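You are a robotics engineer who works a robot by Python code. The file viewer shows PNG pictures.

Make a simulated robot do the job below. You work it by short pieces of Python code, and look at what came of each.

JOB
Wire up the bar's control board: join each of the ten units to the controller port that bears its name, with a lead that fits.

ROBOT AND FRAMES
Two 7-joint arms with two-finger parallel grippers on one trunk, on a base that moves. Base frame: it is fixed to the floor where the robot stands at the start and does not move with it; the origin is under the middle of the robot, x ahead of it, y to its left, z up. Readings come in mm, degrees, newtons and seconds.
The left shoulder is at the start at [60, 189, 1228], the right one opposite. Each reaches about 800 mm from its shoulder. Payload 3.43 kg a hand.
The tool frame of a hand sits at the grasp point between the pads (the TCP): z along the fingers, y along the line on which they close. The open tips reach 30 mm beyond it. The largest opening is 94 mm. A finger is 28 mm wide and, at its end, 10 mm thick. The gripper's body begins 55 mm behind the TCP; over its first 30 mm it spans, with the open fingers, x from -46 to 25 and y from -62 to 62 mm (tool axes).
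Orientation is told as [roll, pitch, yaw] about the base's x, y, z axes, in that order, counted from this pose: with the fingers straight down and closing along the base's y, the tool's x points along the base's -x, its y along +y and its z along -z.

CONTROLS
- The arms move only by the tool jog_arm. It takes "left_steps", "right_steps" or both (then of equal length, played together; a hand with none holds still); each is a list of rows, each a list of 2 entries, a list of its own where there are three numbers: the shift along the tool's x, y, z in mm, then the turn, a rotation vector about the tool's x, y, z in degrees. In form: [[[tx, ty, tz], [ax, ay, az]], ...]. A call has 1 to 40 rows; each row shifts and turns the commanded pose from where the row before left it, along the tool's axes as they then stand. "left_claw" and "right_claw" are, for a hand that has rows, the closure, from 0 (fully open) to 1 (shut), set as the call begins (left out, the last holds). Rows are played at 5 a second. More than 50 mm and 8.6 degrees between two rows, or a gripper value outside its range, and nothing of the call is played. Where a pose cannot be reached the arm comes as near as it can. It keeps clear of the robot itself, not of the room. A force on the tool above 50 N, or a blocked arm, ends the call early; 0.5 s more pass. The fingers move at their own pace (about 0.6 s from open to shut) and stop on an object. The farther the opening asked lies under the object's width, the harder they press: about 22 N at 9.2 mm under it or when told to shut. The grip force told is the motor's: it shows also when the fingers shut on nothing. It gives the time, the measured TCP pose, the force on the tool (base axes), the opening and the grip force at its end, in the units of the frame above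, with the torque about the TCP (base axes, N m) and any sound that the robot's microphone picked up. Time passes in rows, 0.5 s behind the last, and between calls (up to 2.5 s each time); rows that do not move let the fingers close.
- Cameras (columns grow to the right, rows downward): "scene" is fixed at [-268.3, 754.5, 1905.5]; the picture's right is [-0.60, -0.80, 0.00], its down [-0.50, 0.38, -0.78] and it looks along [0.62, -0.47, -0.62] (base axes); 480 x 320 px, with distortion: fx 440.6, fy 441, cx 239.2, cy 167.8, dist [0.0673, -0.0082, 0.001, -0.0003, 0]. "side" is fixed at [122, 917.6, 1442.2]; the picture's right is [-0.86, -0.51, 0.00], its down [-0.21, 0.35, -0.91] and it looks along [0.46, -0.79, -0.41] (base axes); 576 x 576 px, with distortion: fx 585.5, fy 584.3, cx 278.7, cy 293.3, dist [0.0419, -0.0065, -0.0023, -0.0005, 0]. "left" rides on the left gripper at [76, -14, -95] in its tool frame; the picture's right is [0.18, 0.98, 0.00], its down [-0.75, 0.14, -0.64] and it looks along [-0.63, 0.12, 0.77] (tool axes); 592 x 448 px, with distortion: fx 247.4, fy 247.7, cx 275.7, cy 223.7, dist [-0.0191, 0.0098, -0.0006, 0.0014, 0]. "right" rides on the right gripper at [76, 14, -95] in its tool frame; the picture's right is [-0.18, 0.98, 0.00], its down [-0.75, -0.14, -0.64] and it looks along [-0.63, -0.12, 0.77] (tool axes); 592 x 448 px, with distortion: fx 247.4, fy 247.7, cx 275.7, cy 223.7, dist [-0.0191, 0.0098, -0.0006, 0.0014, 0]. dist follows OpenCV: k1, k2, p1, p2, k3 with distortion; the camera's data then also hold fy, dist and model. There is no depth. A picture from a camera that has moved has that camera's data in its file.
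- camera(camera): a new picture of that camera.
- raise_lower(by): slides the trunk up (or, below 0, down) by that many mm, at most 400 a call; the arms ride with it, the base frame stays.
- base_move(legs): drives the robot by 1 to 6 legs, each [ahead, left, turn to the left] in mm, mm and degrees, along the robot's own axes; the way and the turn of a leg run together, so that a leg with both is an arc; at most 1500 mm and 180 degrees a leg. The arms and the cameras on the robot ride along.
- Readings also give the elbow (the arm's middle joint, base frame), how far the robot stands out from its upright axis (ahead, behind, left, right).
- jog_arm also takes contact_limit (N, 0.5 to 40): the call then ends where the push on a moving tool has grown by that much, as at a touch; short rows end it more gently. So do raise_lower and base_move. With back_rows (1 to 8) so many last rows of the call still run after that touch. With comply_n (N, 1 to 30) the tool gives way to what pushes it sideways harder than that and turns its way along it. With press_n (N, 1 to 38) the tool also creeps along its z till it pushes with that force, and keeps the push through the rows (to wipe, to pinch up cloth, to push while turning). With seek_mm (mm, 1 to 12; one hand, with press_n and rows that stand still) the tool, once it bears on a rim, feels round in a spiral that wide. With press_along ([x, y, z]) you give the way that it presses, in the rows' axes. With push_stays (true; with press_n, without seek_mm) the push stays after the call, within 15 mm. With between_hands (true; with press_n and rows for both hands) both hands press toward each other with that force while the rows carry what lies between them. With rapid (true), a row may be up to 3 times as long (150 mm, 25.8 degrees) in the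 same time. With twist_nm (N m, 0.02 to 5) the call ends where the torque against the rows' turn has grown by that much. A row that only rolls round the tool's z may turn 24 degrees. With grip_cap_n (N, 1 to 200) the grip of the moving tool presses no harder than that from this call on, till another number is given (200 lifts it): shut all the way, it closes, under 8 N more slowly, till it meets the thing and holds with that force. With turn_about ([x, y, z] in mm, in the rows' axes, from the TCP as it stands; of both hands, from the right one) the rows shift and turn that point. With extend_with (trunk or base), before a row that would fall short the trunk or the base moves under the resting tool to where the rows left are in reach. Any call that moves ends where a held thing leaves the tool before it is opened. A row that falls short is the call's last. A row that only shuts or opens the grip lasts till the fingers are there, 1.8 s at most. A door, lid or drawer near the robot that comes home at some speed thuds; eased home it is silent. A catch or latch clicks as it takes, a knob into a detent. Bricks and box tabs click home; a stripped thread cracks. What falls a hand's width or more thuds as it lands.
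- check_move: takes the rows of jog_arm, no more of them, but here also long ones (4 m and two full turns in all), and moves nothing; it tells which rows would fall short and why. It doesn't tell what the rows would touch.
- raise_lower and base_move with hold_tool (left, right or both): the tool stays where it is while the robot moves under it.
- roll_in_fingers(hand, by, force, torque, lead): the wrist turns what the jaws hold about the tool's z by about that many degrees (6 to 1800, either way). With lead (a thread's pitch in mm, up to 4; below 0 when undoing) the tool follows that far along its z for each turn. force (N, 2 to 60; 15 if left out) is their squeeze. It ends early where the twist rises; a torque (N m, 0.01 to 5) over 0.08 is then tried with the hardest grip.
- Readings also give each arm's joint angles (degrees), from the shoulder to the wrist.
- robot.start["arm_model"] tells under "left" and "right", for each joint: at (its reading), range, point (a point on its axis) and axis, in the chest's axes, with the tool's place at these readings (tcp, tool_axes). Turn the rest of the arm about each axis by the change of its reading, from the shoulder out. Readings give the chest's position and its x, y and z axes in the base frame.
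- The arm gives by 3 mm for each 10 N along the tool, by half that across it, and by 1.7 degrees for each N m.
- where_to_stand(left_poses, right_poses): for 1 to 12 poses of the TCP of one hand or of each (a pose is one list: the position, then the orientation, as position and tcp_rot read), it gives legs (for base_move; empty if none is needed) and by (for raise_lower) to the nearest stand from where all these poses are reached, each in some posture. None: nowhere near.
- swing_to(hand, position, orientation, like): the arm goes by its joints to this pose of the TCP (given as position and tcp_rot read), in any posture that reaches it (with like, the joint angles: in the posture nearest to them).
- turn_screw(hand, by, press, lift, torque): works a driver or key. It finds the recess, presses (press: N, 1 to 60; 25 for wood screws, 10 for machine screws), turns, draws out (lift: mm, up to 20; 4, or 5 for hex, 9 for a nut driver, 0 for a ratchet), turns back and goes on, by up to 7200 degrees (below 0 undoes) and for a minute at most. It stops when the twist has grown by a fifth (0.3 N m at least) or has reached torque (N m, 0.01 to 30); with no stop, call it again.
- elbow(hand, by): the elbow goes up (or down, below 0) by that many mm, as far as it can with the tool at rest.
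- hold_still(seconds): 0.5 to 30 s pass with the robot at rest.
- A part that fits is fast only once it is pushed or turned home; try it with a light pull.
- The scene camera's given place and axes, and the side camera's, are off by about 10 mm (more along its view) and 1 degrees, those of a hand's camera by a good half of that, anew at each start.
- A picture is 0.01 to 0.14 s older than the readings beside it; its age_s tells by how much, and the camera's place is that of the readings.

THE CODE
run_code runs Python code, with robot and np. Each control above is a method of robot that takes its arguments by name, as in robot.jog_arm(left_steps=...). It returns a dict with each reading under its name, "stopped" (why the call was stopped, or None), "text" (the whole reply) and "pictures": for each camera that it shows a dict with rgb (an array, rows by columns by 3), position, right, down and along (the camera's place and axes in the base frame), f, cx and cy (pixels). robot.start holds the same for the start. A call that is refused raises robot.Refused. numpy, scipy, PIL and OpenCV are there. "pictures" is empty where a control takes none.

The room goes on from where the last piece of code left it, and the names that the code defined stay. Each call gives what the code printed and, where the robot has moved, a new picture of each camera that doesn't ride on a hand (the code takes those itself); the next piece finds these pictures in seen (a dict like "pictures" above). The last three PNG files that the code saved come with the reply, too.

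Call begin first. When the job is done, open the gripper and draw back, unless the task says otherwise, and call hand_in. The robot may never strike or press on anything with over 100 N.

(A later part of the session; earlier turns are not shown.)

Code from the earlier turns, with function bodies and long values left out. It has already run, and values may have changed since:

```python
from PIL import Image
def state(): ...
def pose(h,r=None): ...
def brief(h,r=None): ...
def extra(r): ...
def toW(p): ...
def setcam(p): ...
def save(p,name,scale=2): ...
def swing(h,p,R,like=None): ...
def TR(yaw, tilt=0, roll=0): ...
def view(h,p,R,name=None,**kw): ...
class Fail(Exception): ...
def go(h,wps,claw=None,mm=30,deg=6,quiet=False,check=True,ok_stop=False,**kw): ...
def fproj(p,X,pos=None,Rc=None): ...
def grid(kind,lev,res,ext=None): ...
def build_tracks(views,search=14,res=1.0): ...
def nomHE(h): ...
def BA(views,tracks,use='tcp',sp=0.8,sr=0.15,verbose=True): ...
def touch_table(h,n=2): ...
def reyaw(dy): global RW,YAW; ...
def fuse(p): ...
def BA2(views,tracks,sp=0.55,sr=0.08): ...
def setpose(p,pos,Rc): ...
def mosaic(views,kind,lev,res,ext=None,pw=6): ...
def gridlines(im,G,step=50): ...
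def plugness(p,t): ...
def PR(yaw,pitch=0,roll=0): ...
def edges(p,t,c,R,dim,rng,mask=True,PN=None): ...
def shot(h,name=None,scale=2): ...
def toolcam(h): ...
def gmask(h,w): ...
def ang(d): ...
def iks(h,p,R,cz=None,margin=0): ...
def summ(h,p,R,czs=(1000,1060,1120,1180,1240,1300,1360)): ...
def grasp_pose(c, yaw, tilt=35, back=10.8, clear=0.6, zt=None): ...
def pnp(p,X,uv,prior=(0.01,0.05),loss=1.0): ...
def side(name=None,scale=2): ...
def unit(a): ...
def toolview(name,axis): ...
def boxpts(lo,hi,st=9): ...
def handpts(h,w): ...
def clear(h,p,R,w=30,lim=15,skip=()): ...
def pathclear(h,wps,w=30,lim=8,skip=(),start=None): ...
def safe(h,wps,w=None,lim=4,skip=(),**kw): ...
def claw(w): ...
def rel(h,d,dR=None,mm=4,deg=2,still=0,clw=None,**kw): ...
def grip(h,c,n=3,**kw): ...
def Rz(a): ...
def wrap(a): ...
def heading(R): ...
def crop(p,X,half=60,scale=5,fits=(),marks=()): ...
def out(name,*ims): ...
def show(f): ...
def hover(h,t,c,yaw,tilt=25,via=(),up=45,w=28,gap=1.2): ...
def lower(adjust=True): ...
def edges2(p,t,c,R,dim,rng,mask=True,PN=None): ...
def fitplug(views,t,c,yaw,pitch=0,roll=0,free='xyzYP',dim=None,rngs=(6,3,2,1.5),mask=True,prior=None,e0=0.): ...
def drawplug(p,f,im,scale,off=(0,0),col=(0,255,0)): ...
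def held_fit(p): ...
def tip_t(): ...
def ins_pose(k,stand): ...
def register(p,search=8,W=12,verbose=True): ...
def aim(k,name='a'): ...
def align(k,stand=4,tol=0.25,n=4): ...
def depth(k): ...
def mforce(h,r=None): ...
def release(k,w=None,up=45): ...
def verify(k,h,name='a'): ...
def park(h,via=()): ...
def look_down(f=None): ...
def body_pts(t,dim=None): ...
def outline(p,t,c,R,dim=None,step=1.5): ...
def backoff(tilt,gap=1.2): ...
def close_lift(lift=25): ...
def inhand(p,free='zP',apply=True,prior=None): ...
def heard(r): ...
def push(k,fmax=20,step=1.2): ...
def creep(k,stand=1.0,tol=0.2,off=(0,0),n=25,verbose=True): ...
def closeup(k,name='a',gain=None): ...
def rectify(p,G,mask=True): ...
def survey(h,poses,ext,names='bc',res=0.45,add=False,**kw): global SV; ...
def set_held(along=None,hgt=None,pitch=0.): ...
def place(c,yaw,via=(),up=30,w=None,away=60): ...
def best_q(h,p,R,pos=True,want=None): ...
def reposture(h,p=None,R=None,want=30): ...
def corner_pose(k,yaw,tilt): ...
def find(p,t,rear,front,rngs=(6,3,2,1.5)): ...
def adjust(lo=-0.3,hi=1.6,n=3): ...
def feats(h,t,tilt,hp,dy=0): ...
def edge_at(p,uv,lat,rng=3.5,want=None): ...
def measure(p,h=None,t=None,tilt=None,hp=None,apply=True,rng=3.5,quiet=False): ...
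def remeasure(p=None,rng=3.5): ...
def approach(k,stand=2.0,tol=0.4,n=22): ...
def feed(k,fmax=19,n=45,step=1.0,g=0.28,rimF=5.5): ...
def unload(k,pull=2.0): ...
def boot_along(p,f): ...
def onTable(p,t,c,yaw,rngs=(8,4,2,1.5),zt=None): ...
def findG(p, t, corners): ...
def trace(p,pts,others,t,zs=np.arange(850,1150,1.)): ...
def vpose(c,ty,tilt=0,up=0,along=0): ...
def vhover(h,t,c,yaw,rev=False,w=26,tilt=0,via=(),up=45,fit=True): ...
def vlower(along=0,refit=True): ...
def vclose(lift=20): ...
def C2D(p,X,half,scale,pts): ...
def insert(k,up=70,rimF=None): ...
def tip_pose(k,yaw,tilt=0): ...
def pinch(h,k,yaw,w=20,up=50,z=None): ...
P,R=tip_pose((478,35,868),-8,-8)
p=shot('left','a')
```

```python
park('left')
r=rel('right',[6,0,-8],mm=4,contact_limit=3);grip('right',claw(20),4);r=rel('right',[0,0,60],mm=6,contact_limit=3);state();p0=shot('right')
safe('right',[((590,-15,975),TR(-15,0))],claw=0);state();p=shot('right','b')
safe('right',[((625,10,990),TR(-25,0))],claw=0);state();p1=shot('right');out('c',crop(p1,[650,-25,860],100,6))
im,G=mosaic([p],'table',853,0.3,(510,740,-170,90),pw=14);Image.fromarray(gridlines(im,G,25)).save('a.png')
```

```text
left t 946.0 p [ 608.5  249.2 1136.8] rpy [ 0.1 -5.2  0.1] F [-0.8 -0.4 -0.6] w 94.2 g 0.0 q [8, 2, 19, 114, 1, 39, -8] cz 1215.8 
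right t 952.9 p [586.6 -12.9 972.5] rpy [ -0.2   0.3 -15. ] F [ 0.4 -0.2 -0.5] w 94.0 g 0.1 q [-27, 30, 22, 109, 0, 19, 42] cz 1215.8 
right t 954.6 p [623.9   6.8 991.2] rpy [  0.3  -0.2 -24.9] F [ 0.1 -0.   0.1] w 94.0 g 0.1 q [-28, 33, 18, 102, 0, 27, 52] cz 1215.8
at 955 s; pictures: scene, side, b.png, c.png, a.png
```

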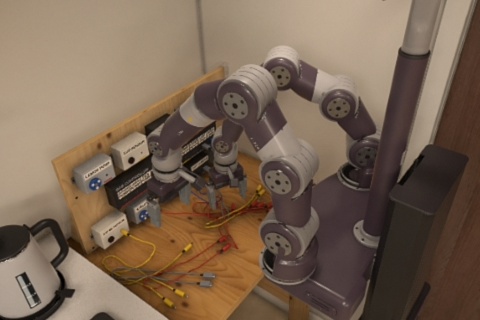

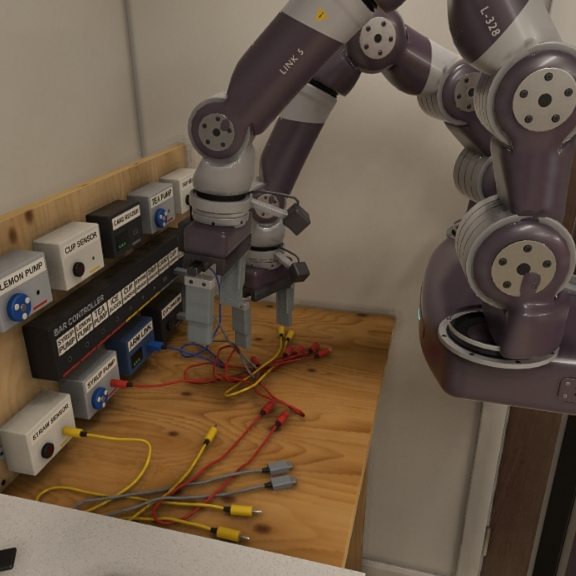

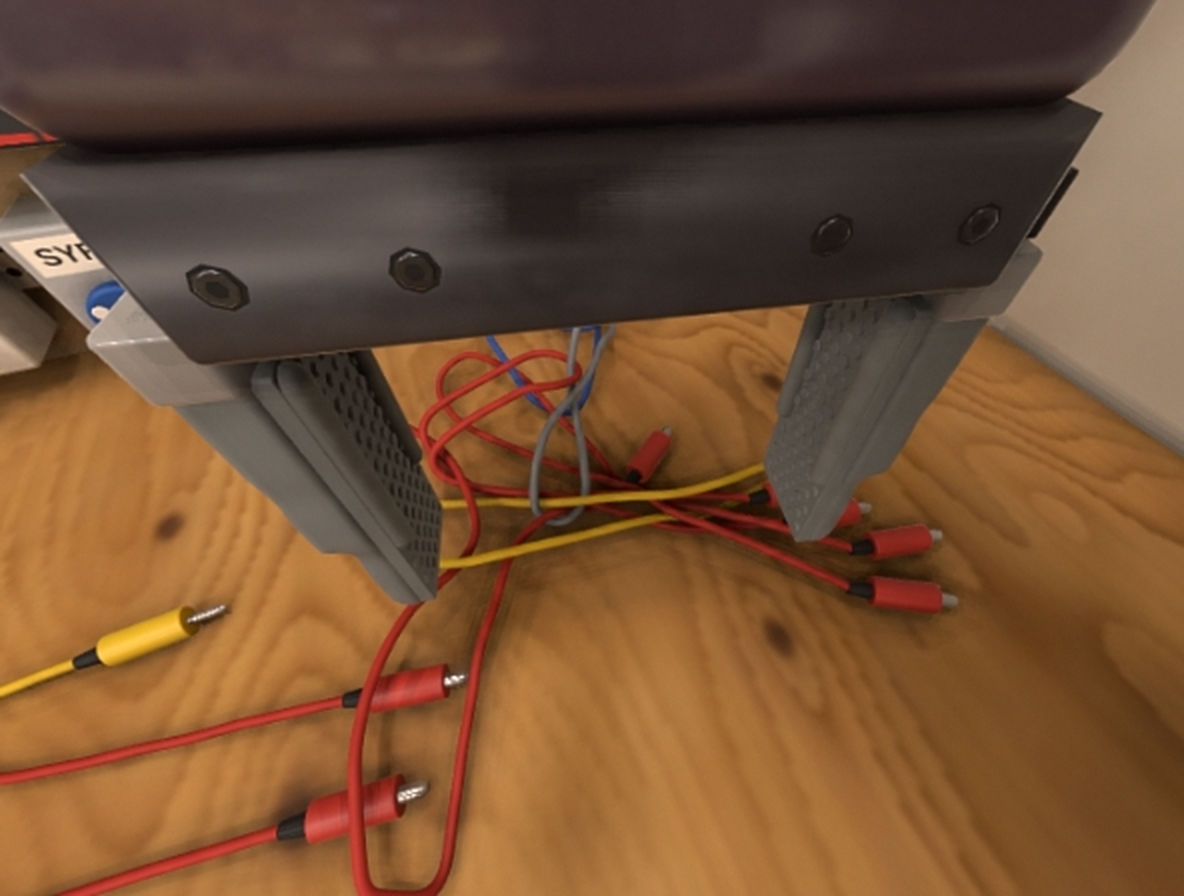

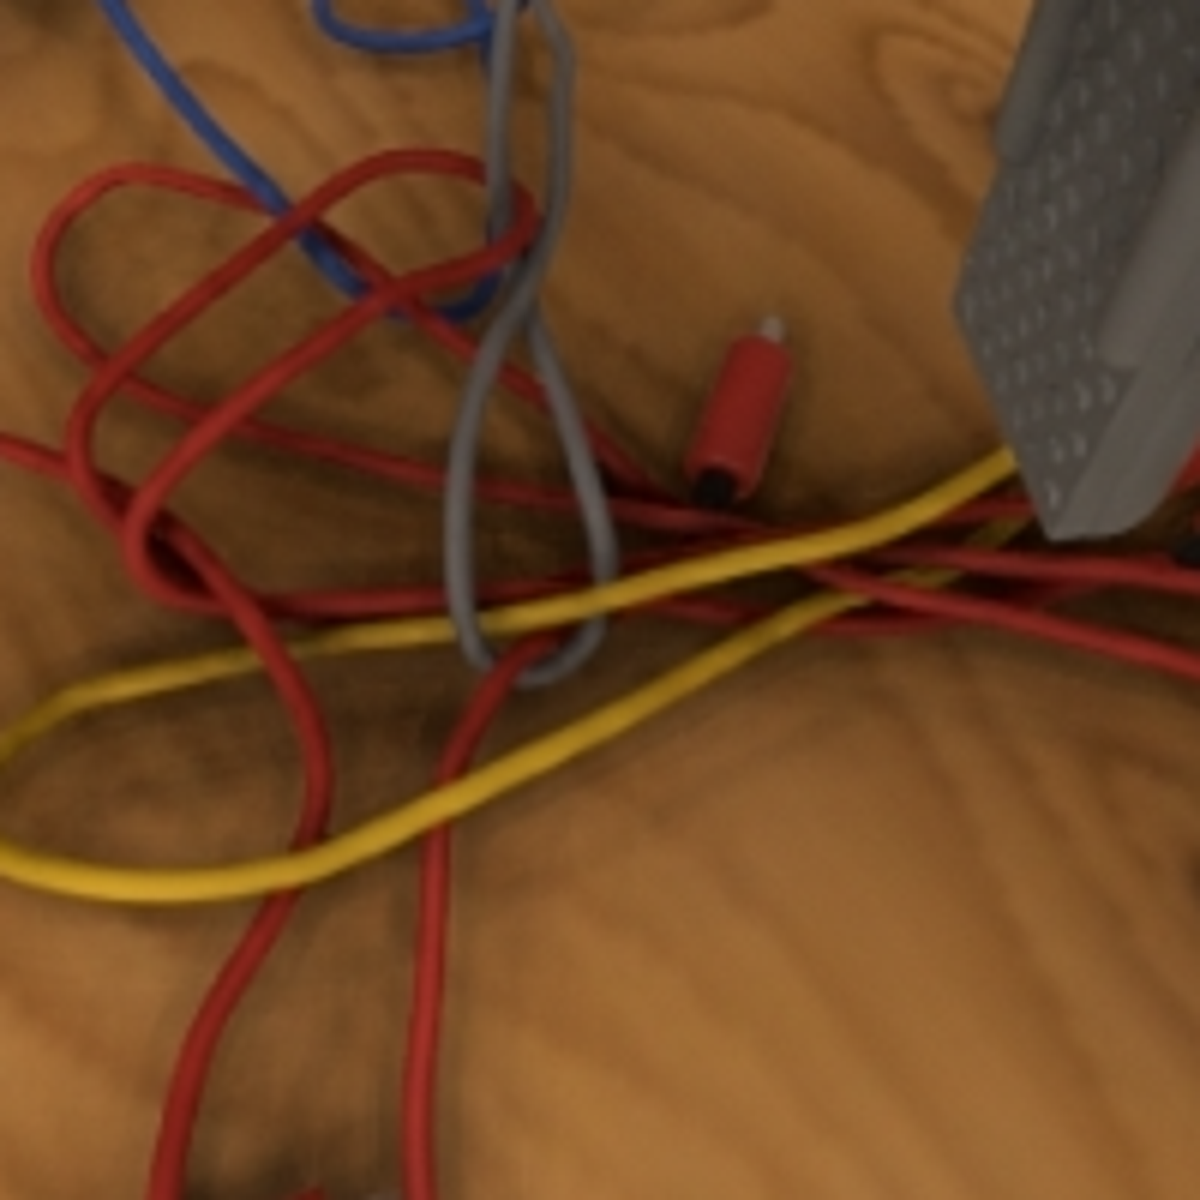

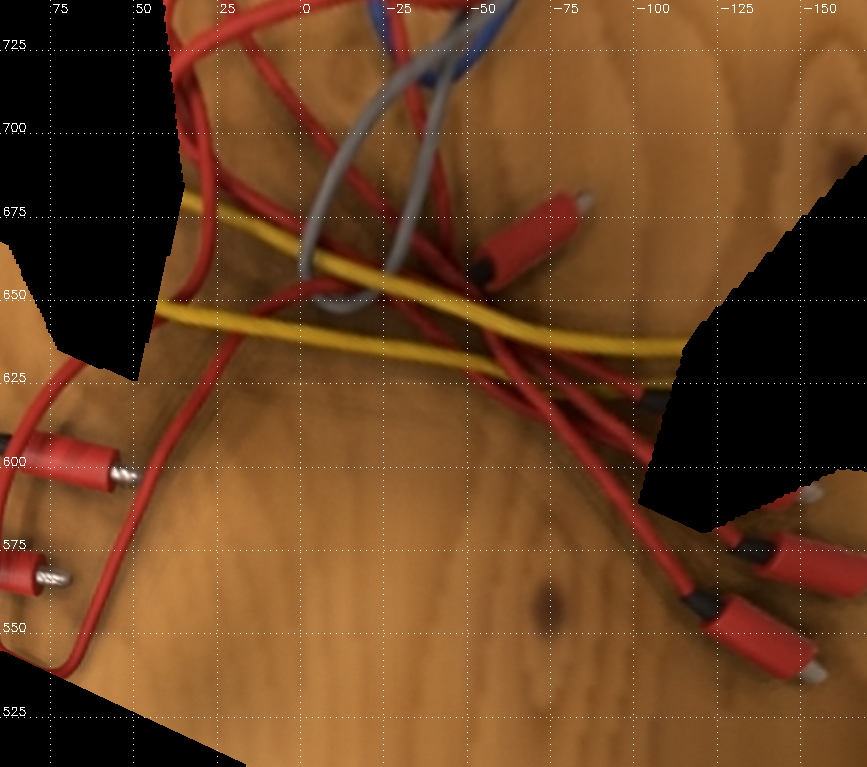

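```python
trace(p,[(540,520),(515,545),(500,575),(490,620),(475,660),(468,720),(455,810)],[p1,p0],'R',zs=np.arange(850,930,1.))
trace(p,[(450,565),(510,553),(560,540)],[p1],'Y',zs=np.arange(850,930,1.))
trace(p,[(410,610),(375,670),(357,740)],[p1,p0],'R',zs=np.arange(850,930,1.))
save(p1,'a')
```

```text
(540, 520) [645.  -0. 867.] 0.9
(515, 545) [647.  14. 850.] 0.0
(500, 575) [621.  23. 876.] 0.7
(490, 620) [610.  33. 864.] 0.7
(475, 660) [596.  41. 868.] 0.7
(468, 720) [578.  50. 862.] 0.8
(455, 810) [556.  62. 850.] 0.0
(450, 565) [647.  44. 854.] 0.6
(510, 553) [636.  17. 864.] 0.6
(560, 540) [633.  -5. 864.] 0.6
(410, 610) [622.  59. 875.] 1.0
(375, 670) [601.  72. 882.] 1.0
(357, 740) [580.  78. 886.] 1.0
at 955 s; pictures: a.png
```

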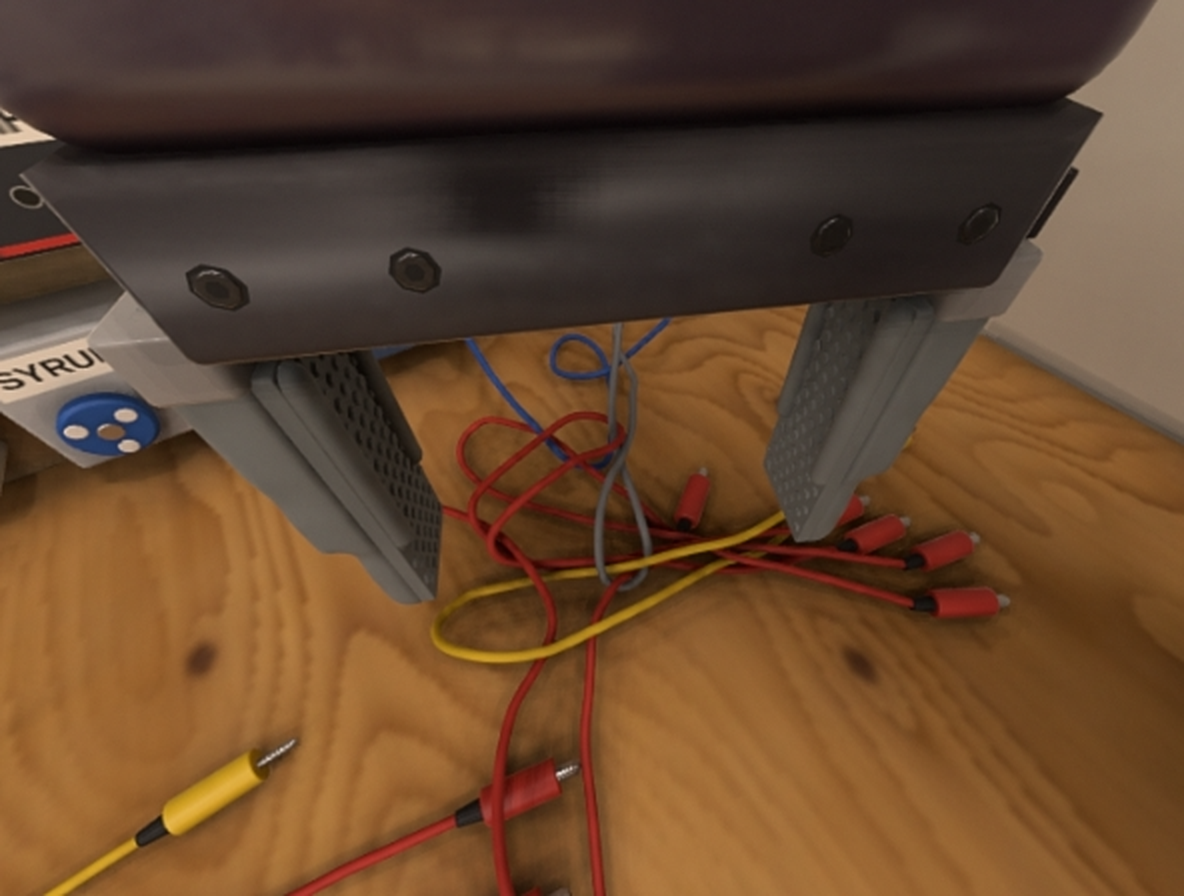

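```python
safe('right',[((600,-25,975),TR(62,5))],claw=0);state();p2=shot('right','a')
trace(p,[(540,520),(515,545),(500,575),(490,620),(475,660),(468,720),(455,810)],[p1,p2],'R',zs=np.arange(850,930,1.))
trace(p,[(450,565),(510,553),(560,540)],[p1,p2],'Y',zs=np.arange(850,930,1.))
trace(p,[(410,610),(375,670),(357,740)],[p1,p2],'R',zs=np.arange(850,930,1.))
```

```text
right t 958.5 p [604.4 -26.3 975.7] rpy [ 0.  -4.9 62.2] F [ 0.  -0.2 -1.2] w 94.0 g 0.2 q [-23, 27, 26, 107, 12, 16, -51] cz 1215.8 
(540, 520) [644.  -0. 868.] 1.5
(515, 545) [641.  14. 861.] 0.9
(500, 575) [629.  24. 861.] 0.7
(490, 620) [612.  33. 860.] 1.6
(475, 660) [591.  40. 880.] 1.0
(468, 720) [580.  51. 855.] 1.6
(455, 810) [556.  62. 850.] 0.0
(450, 565) [647.  44. 854.] 0.6
(510, 553) [635.  17. 866.] 0.8
(560, 540) [632.  -5. 865.] 1.0
(410, 610) [622.  59. 874.] 1.7
(375, 670) [605.  74. 874.] 1.8
(357, 740) [583.  81. 879.] 1.6
at 959 s; pictures: scene, side, a.png
```

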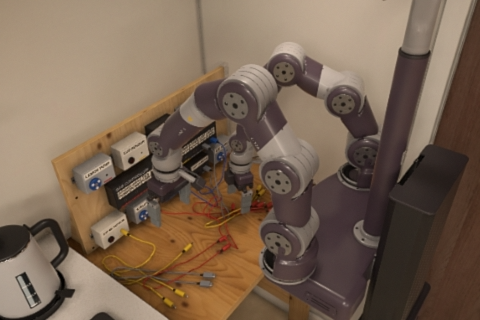

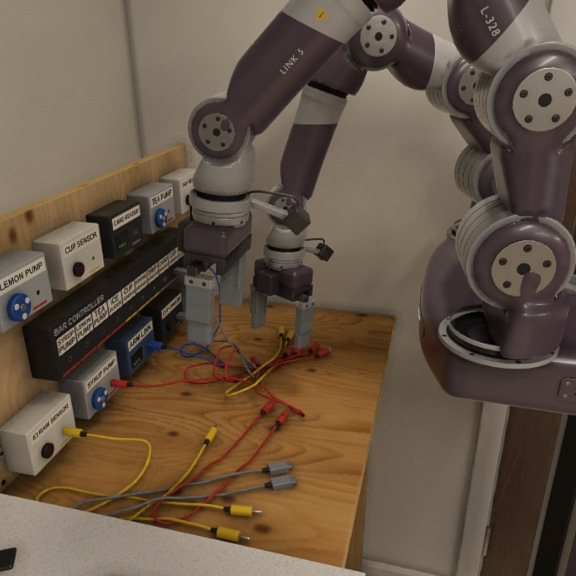

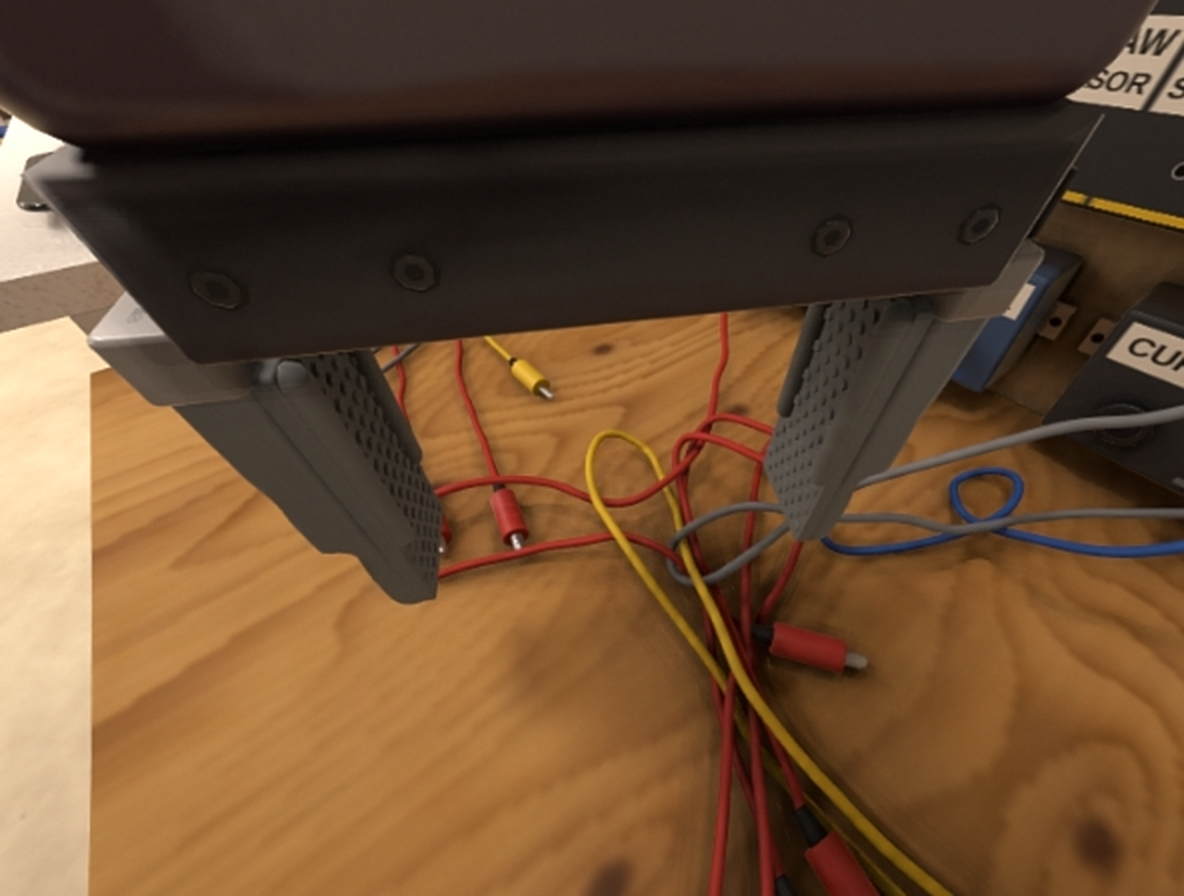

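```python
P,R=tip_pose((606,36.5,865),-28,0)
safe('right',[((600,20,975),TR(-10,0)),(P+[0,0,35],R)],claw=claw(14),quiet=True);state();p=shot('right');d=P-p['tp'];rel('right',[d[0],d[1],0])
r=rel('right',[0,0,d[2]],mm=4,contact_limit=3);state();p=shot('right');out('a',crop(p,[612,33,860],80,5,marks=[[612,33,860]]));brief('right')
P,R=tip_pose((618,30,865),-28,0);d=P-p['tp'];r=rel('right',[d[0],d[1],0],mm=3,contact_limit=3)
r=rel('right',[0,0,-11],mm=1.5,contact_limit=2.5);brief('right');grip('right',1.0,6);brief('right');state();shot('right','b')
```

```text
right t 967.2 p [608.9  36.  894.6] rpy [ -0.2  -0.3 -28.3] F [0.3 0.3 0.6] w 14.3 g 0.1 q [-33, 46, 24, 93, -1, 17, 62] cz 1215.8 
right t 970.5 p [619.   30.4 885.1] rpy [ -0.2  -0.3 -28.3] F [-0.6  0.1 -1.2] w 14.3 g 0.0 q [-31, 48, 23, 91, -1, 17, 60] cz 1215.8 
right t 972.1 p [619.2  30.5 885.3] rpy [ -0.3  -0.2 -28.3] F [-0.2 -0.4  0.1] w 3.2 g 21.5 q [-31, 48, 23, 91, -1, 18, 60] cz 1215.8
at 973 s; pictures: scene, side, a.png, b.png
```

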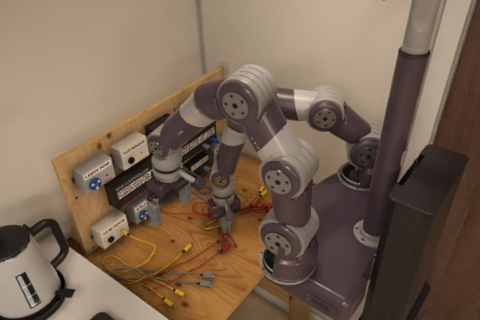

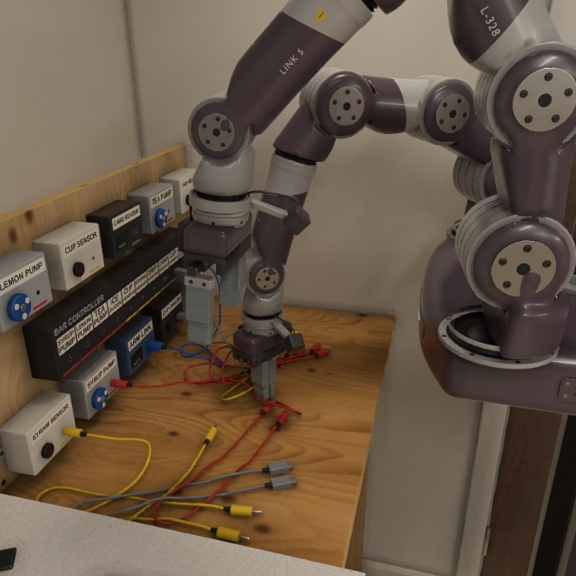

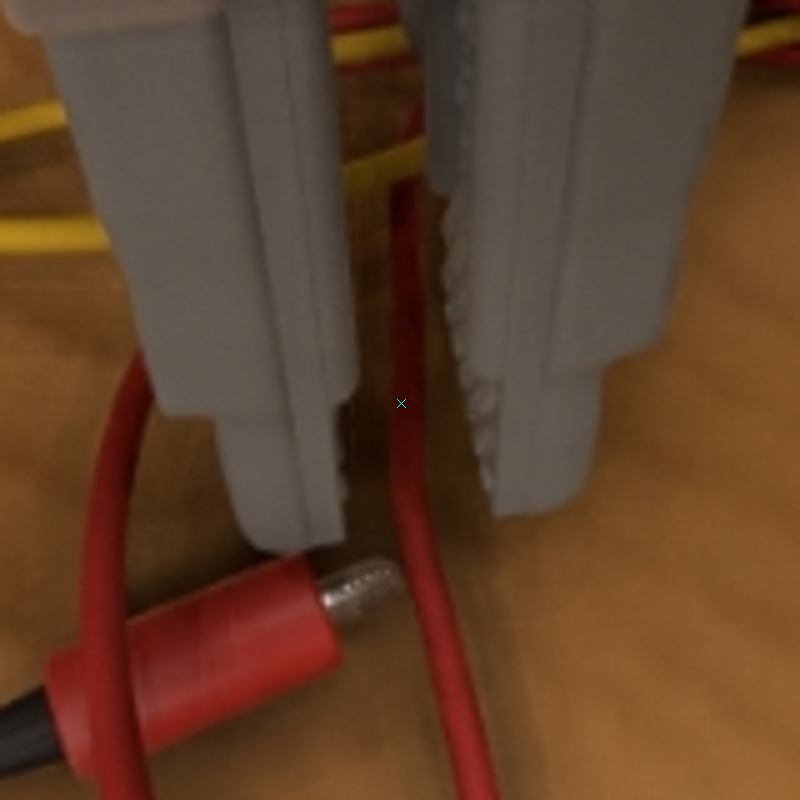

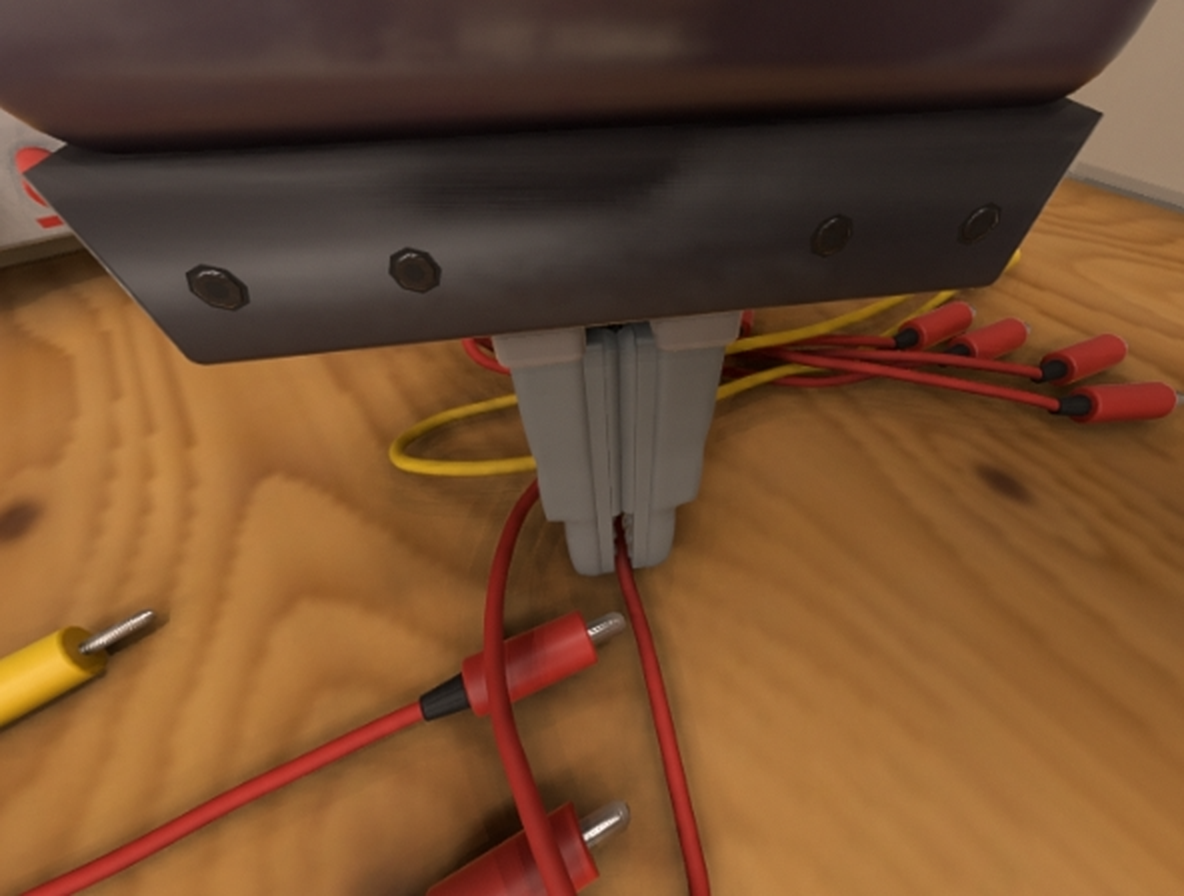

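```python
rel('right',[0,-6,9],mm=3,contact_limit=3)
r=rel('right',[-75,-25,0],Rz(10),mm=4,contact_limit=3);brief('right');print(mforce('right').round(1))
if pose('right')[0][0]<580:
    safe('left',[((690,60,1030),TR(-90,12))],claw=0);state();p=shot('left','a');out('b',crop(p,[635,-25,865],100,6))
```

```text
right t 980.4 p [543.1  -0.3 893.7] rpy [ -0.3  -0.2 -18.2] F [ 1.5 -0.1 -0.1] w 3.2 g 22.2 q [-33, 38, 32, 106, -6, 5, 57] cz 1215.8 
[ 1.5 -0.1 -0.1]
left t 984.6 p [ 690.2   58.7 1027.6] rpy [ -0.1 -12.  -90.3] F [-0.   0.7  0.6] w 94.2 g 0.0 q [-14, 30, 24, 88, 20, 37, -91] cz 1215.5
at 985 s; pictures: scene, side, a.png, b.png
```

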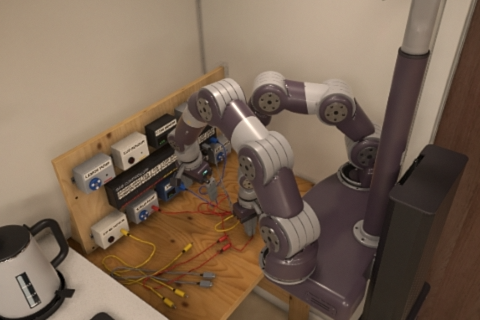

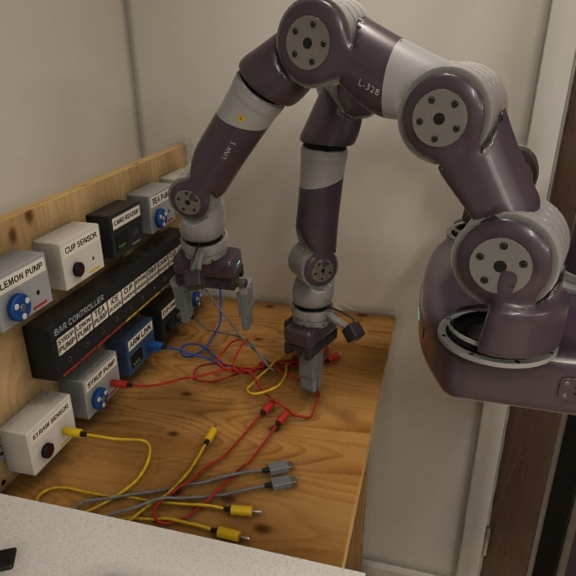

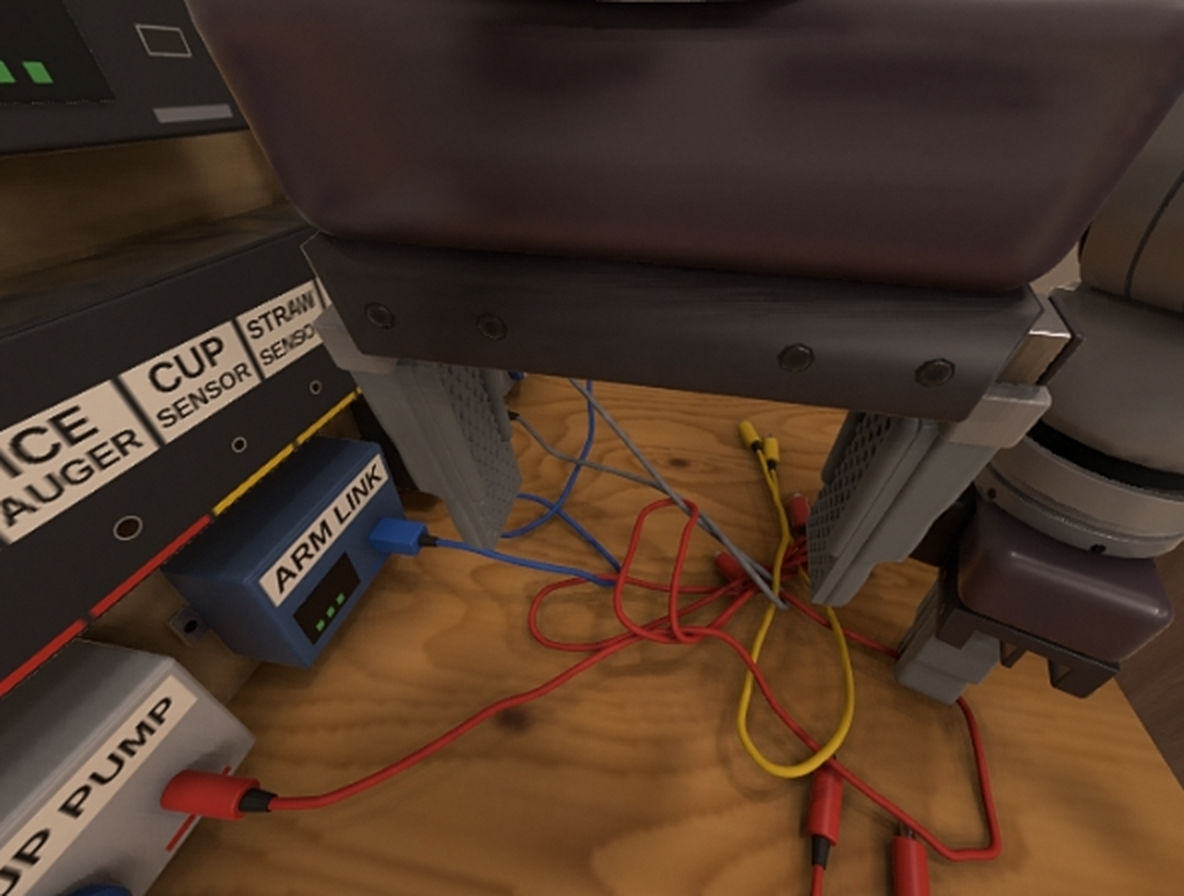

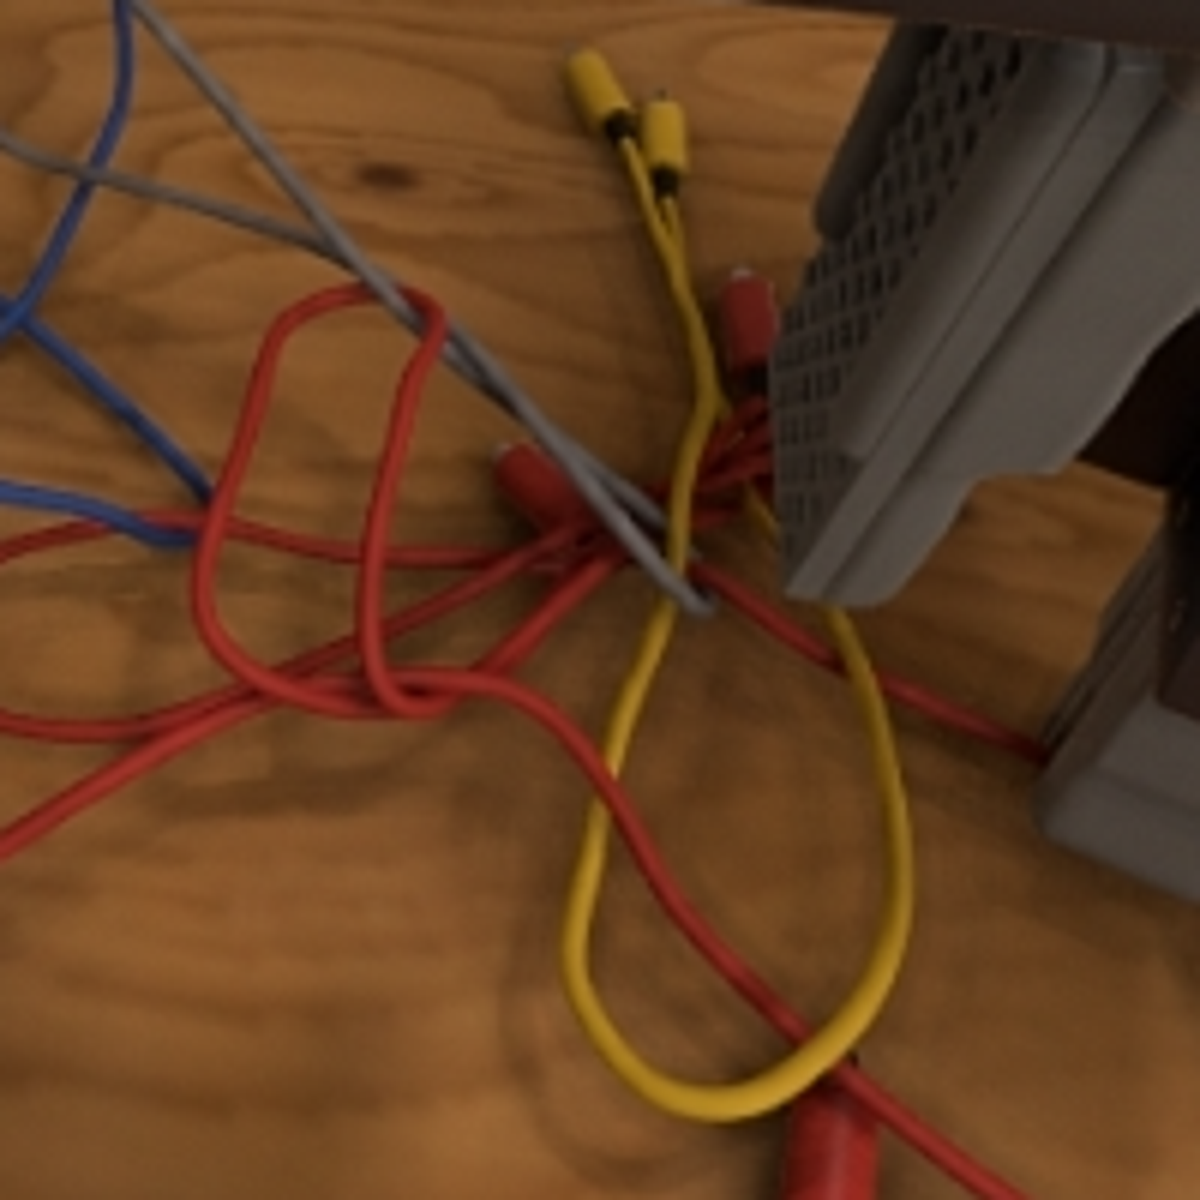

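```python
def tug(h,dirn,step=4,n=20,fmax=4.0):
    dirn=unit(np.array(dirn,float));log=[]
    for i in range(n):
        rel(h,dirn*step,still=3);F=mforce(h);log.append(round(float(np.linalg.norm(F)),1))
        if log[-1]>fmax: break
    print(log);brief(h)
tug('right',[-1,0.25,0],4,14);state();p=shot('left','a');out('b',crop(p,[635,-25,865],100,6))
```

```text
[0.9, 1.6, 1.7, 1.8, 1.4, 2.2, 3.0, 4.3]
right t 994.0 p [515.1   6.8 891.8] rpy [ -0.3  -0.4 -18.2] F [ 4.5 -2.6  1.3] w 3.2 g 21.9 q [-38, 32, 40, 105, -11, 3, 67] cz 1215.5
at 995 s; pictures: scene, side, a.png, b.png
```

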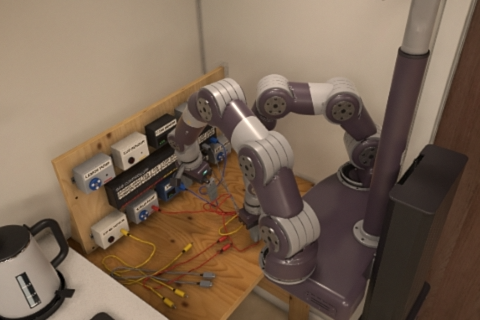

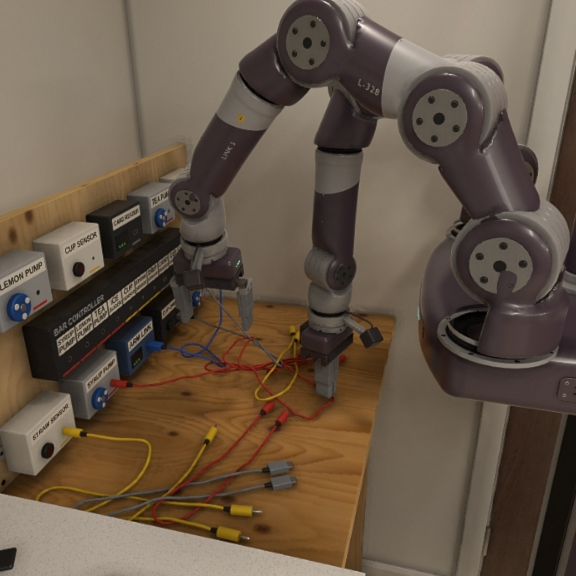

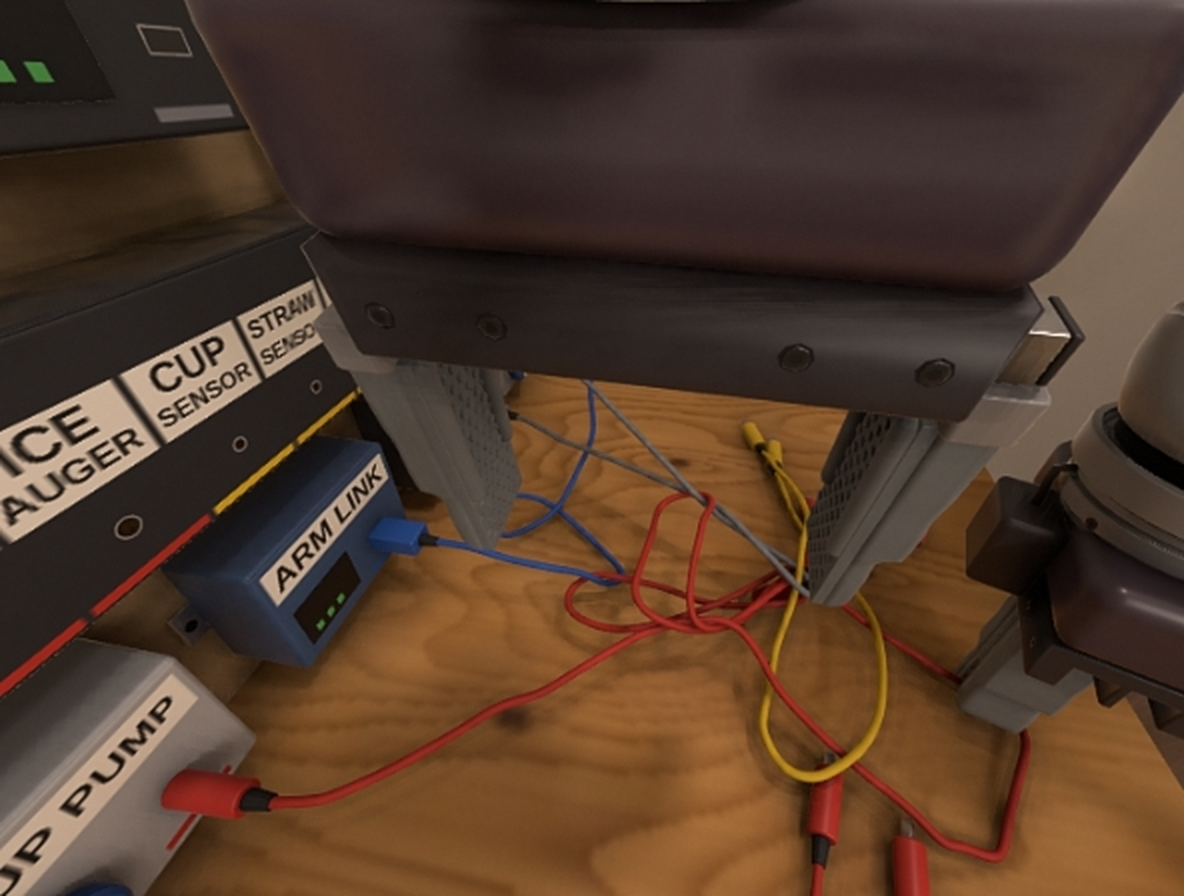

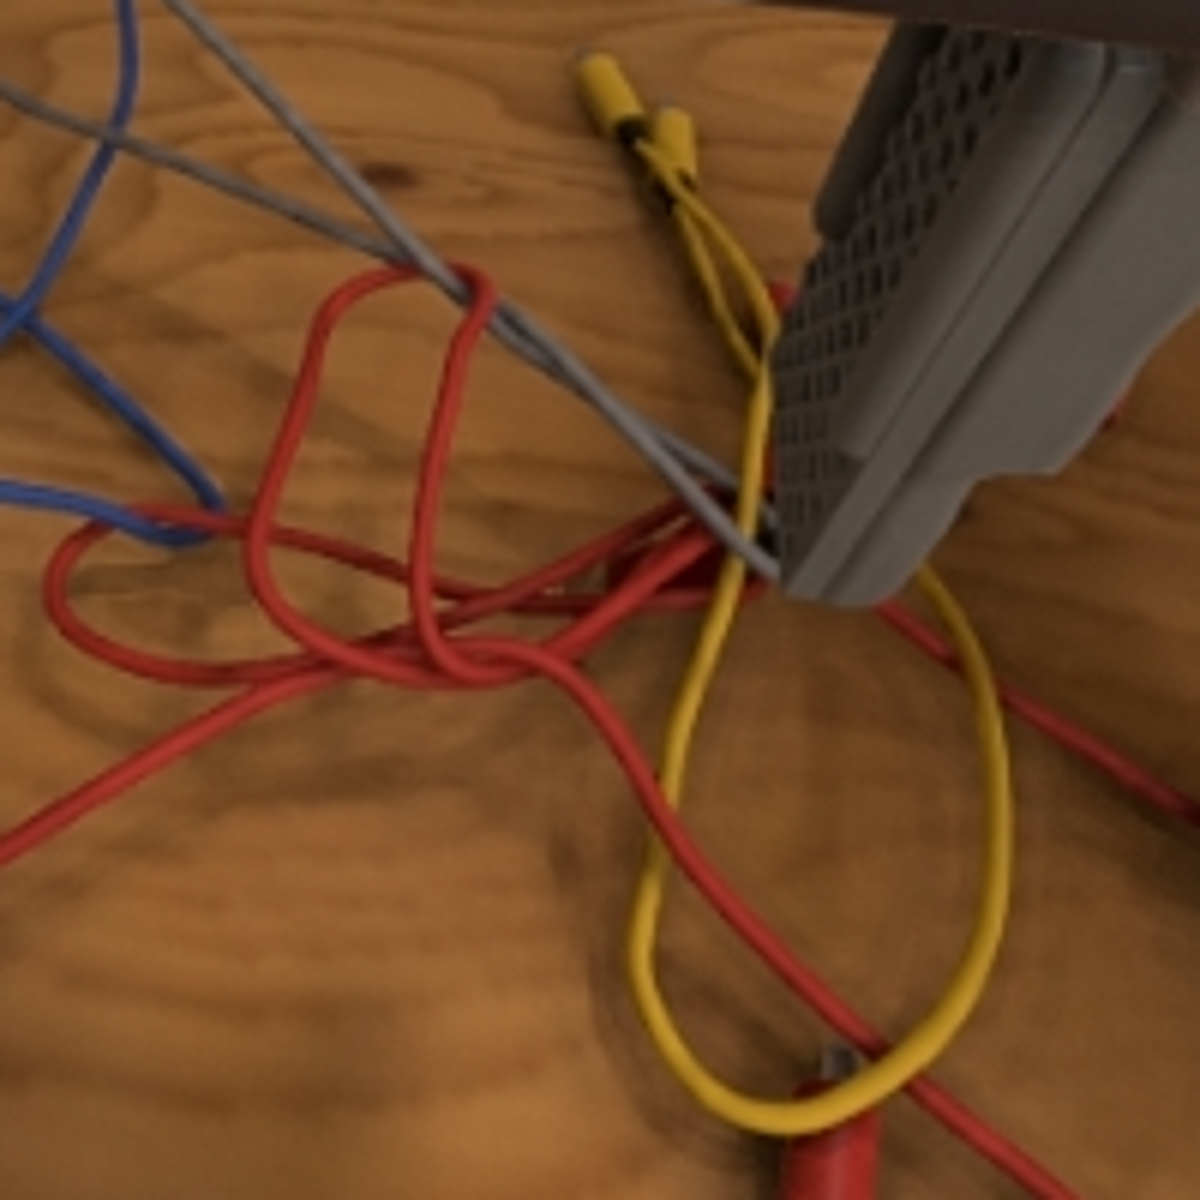

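```python
rel('right',[7,-2,0],still=3);print(mforce('right').round(1))
safe('left',[((665,25,1000),TR(-110,5))],claw=0);state();p=shot('left','a');out('b',crop(p,[620,-25,865],70,8))
```

```text
[ 1.2 -0.2  0.2]
left t 997.5 p [ 665.   26. 1001.] rpy [  -0.2   -4.8 -109.9] F [ 0.4 -0.6  0.7] w 94.2 g 0.0 q [-23, 32, 25, 87, 8, 36, -94] cz 1215.5
at 998 s; pictures: scene, side, a.png, b.png
```

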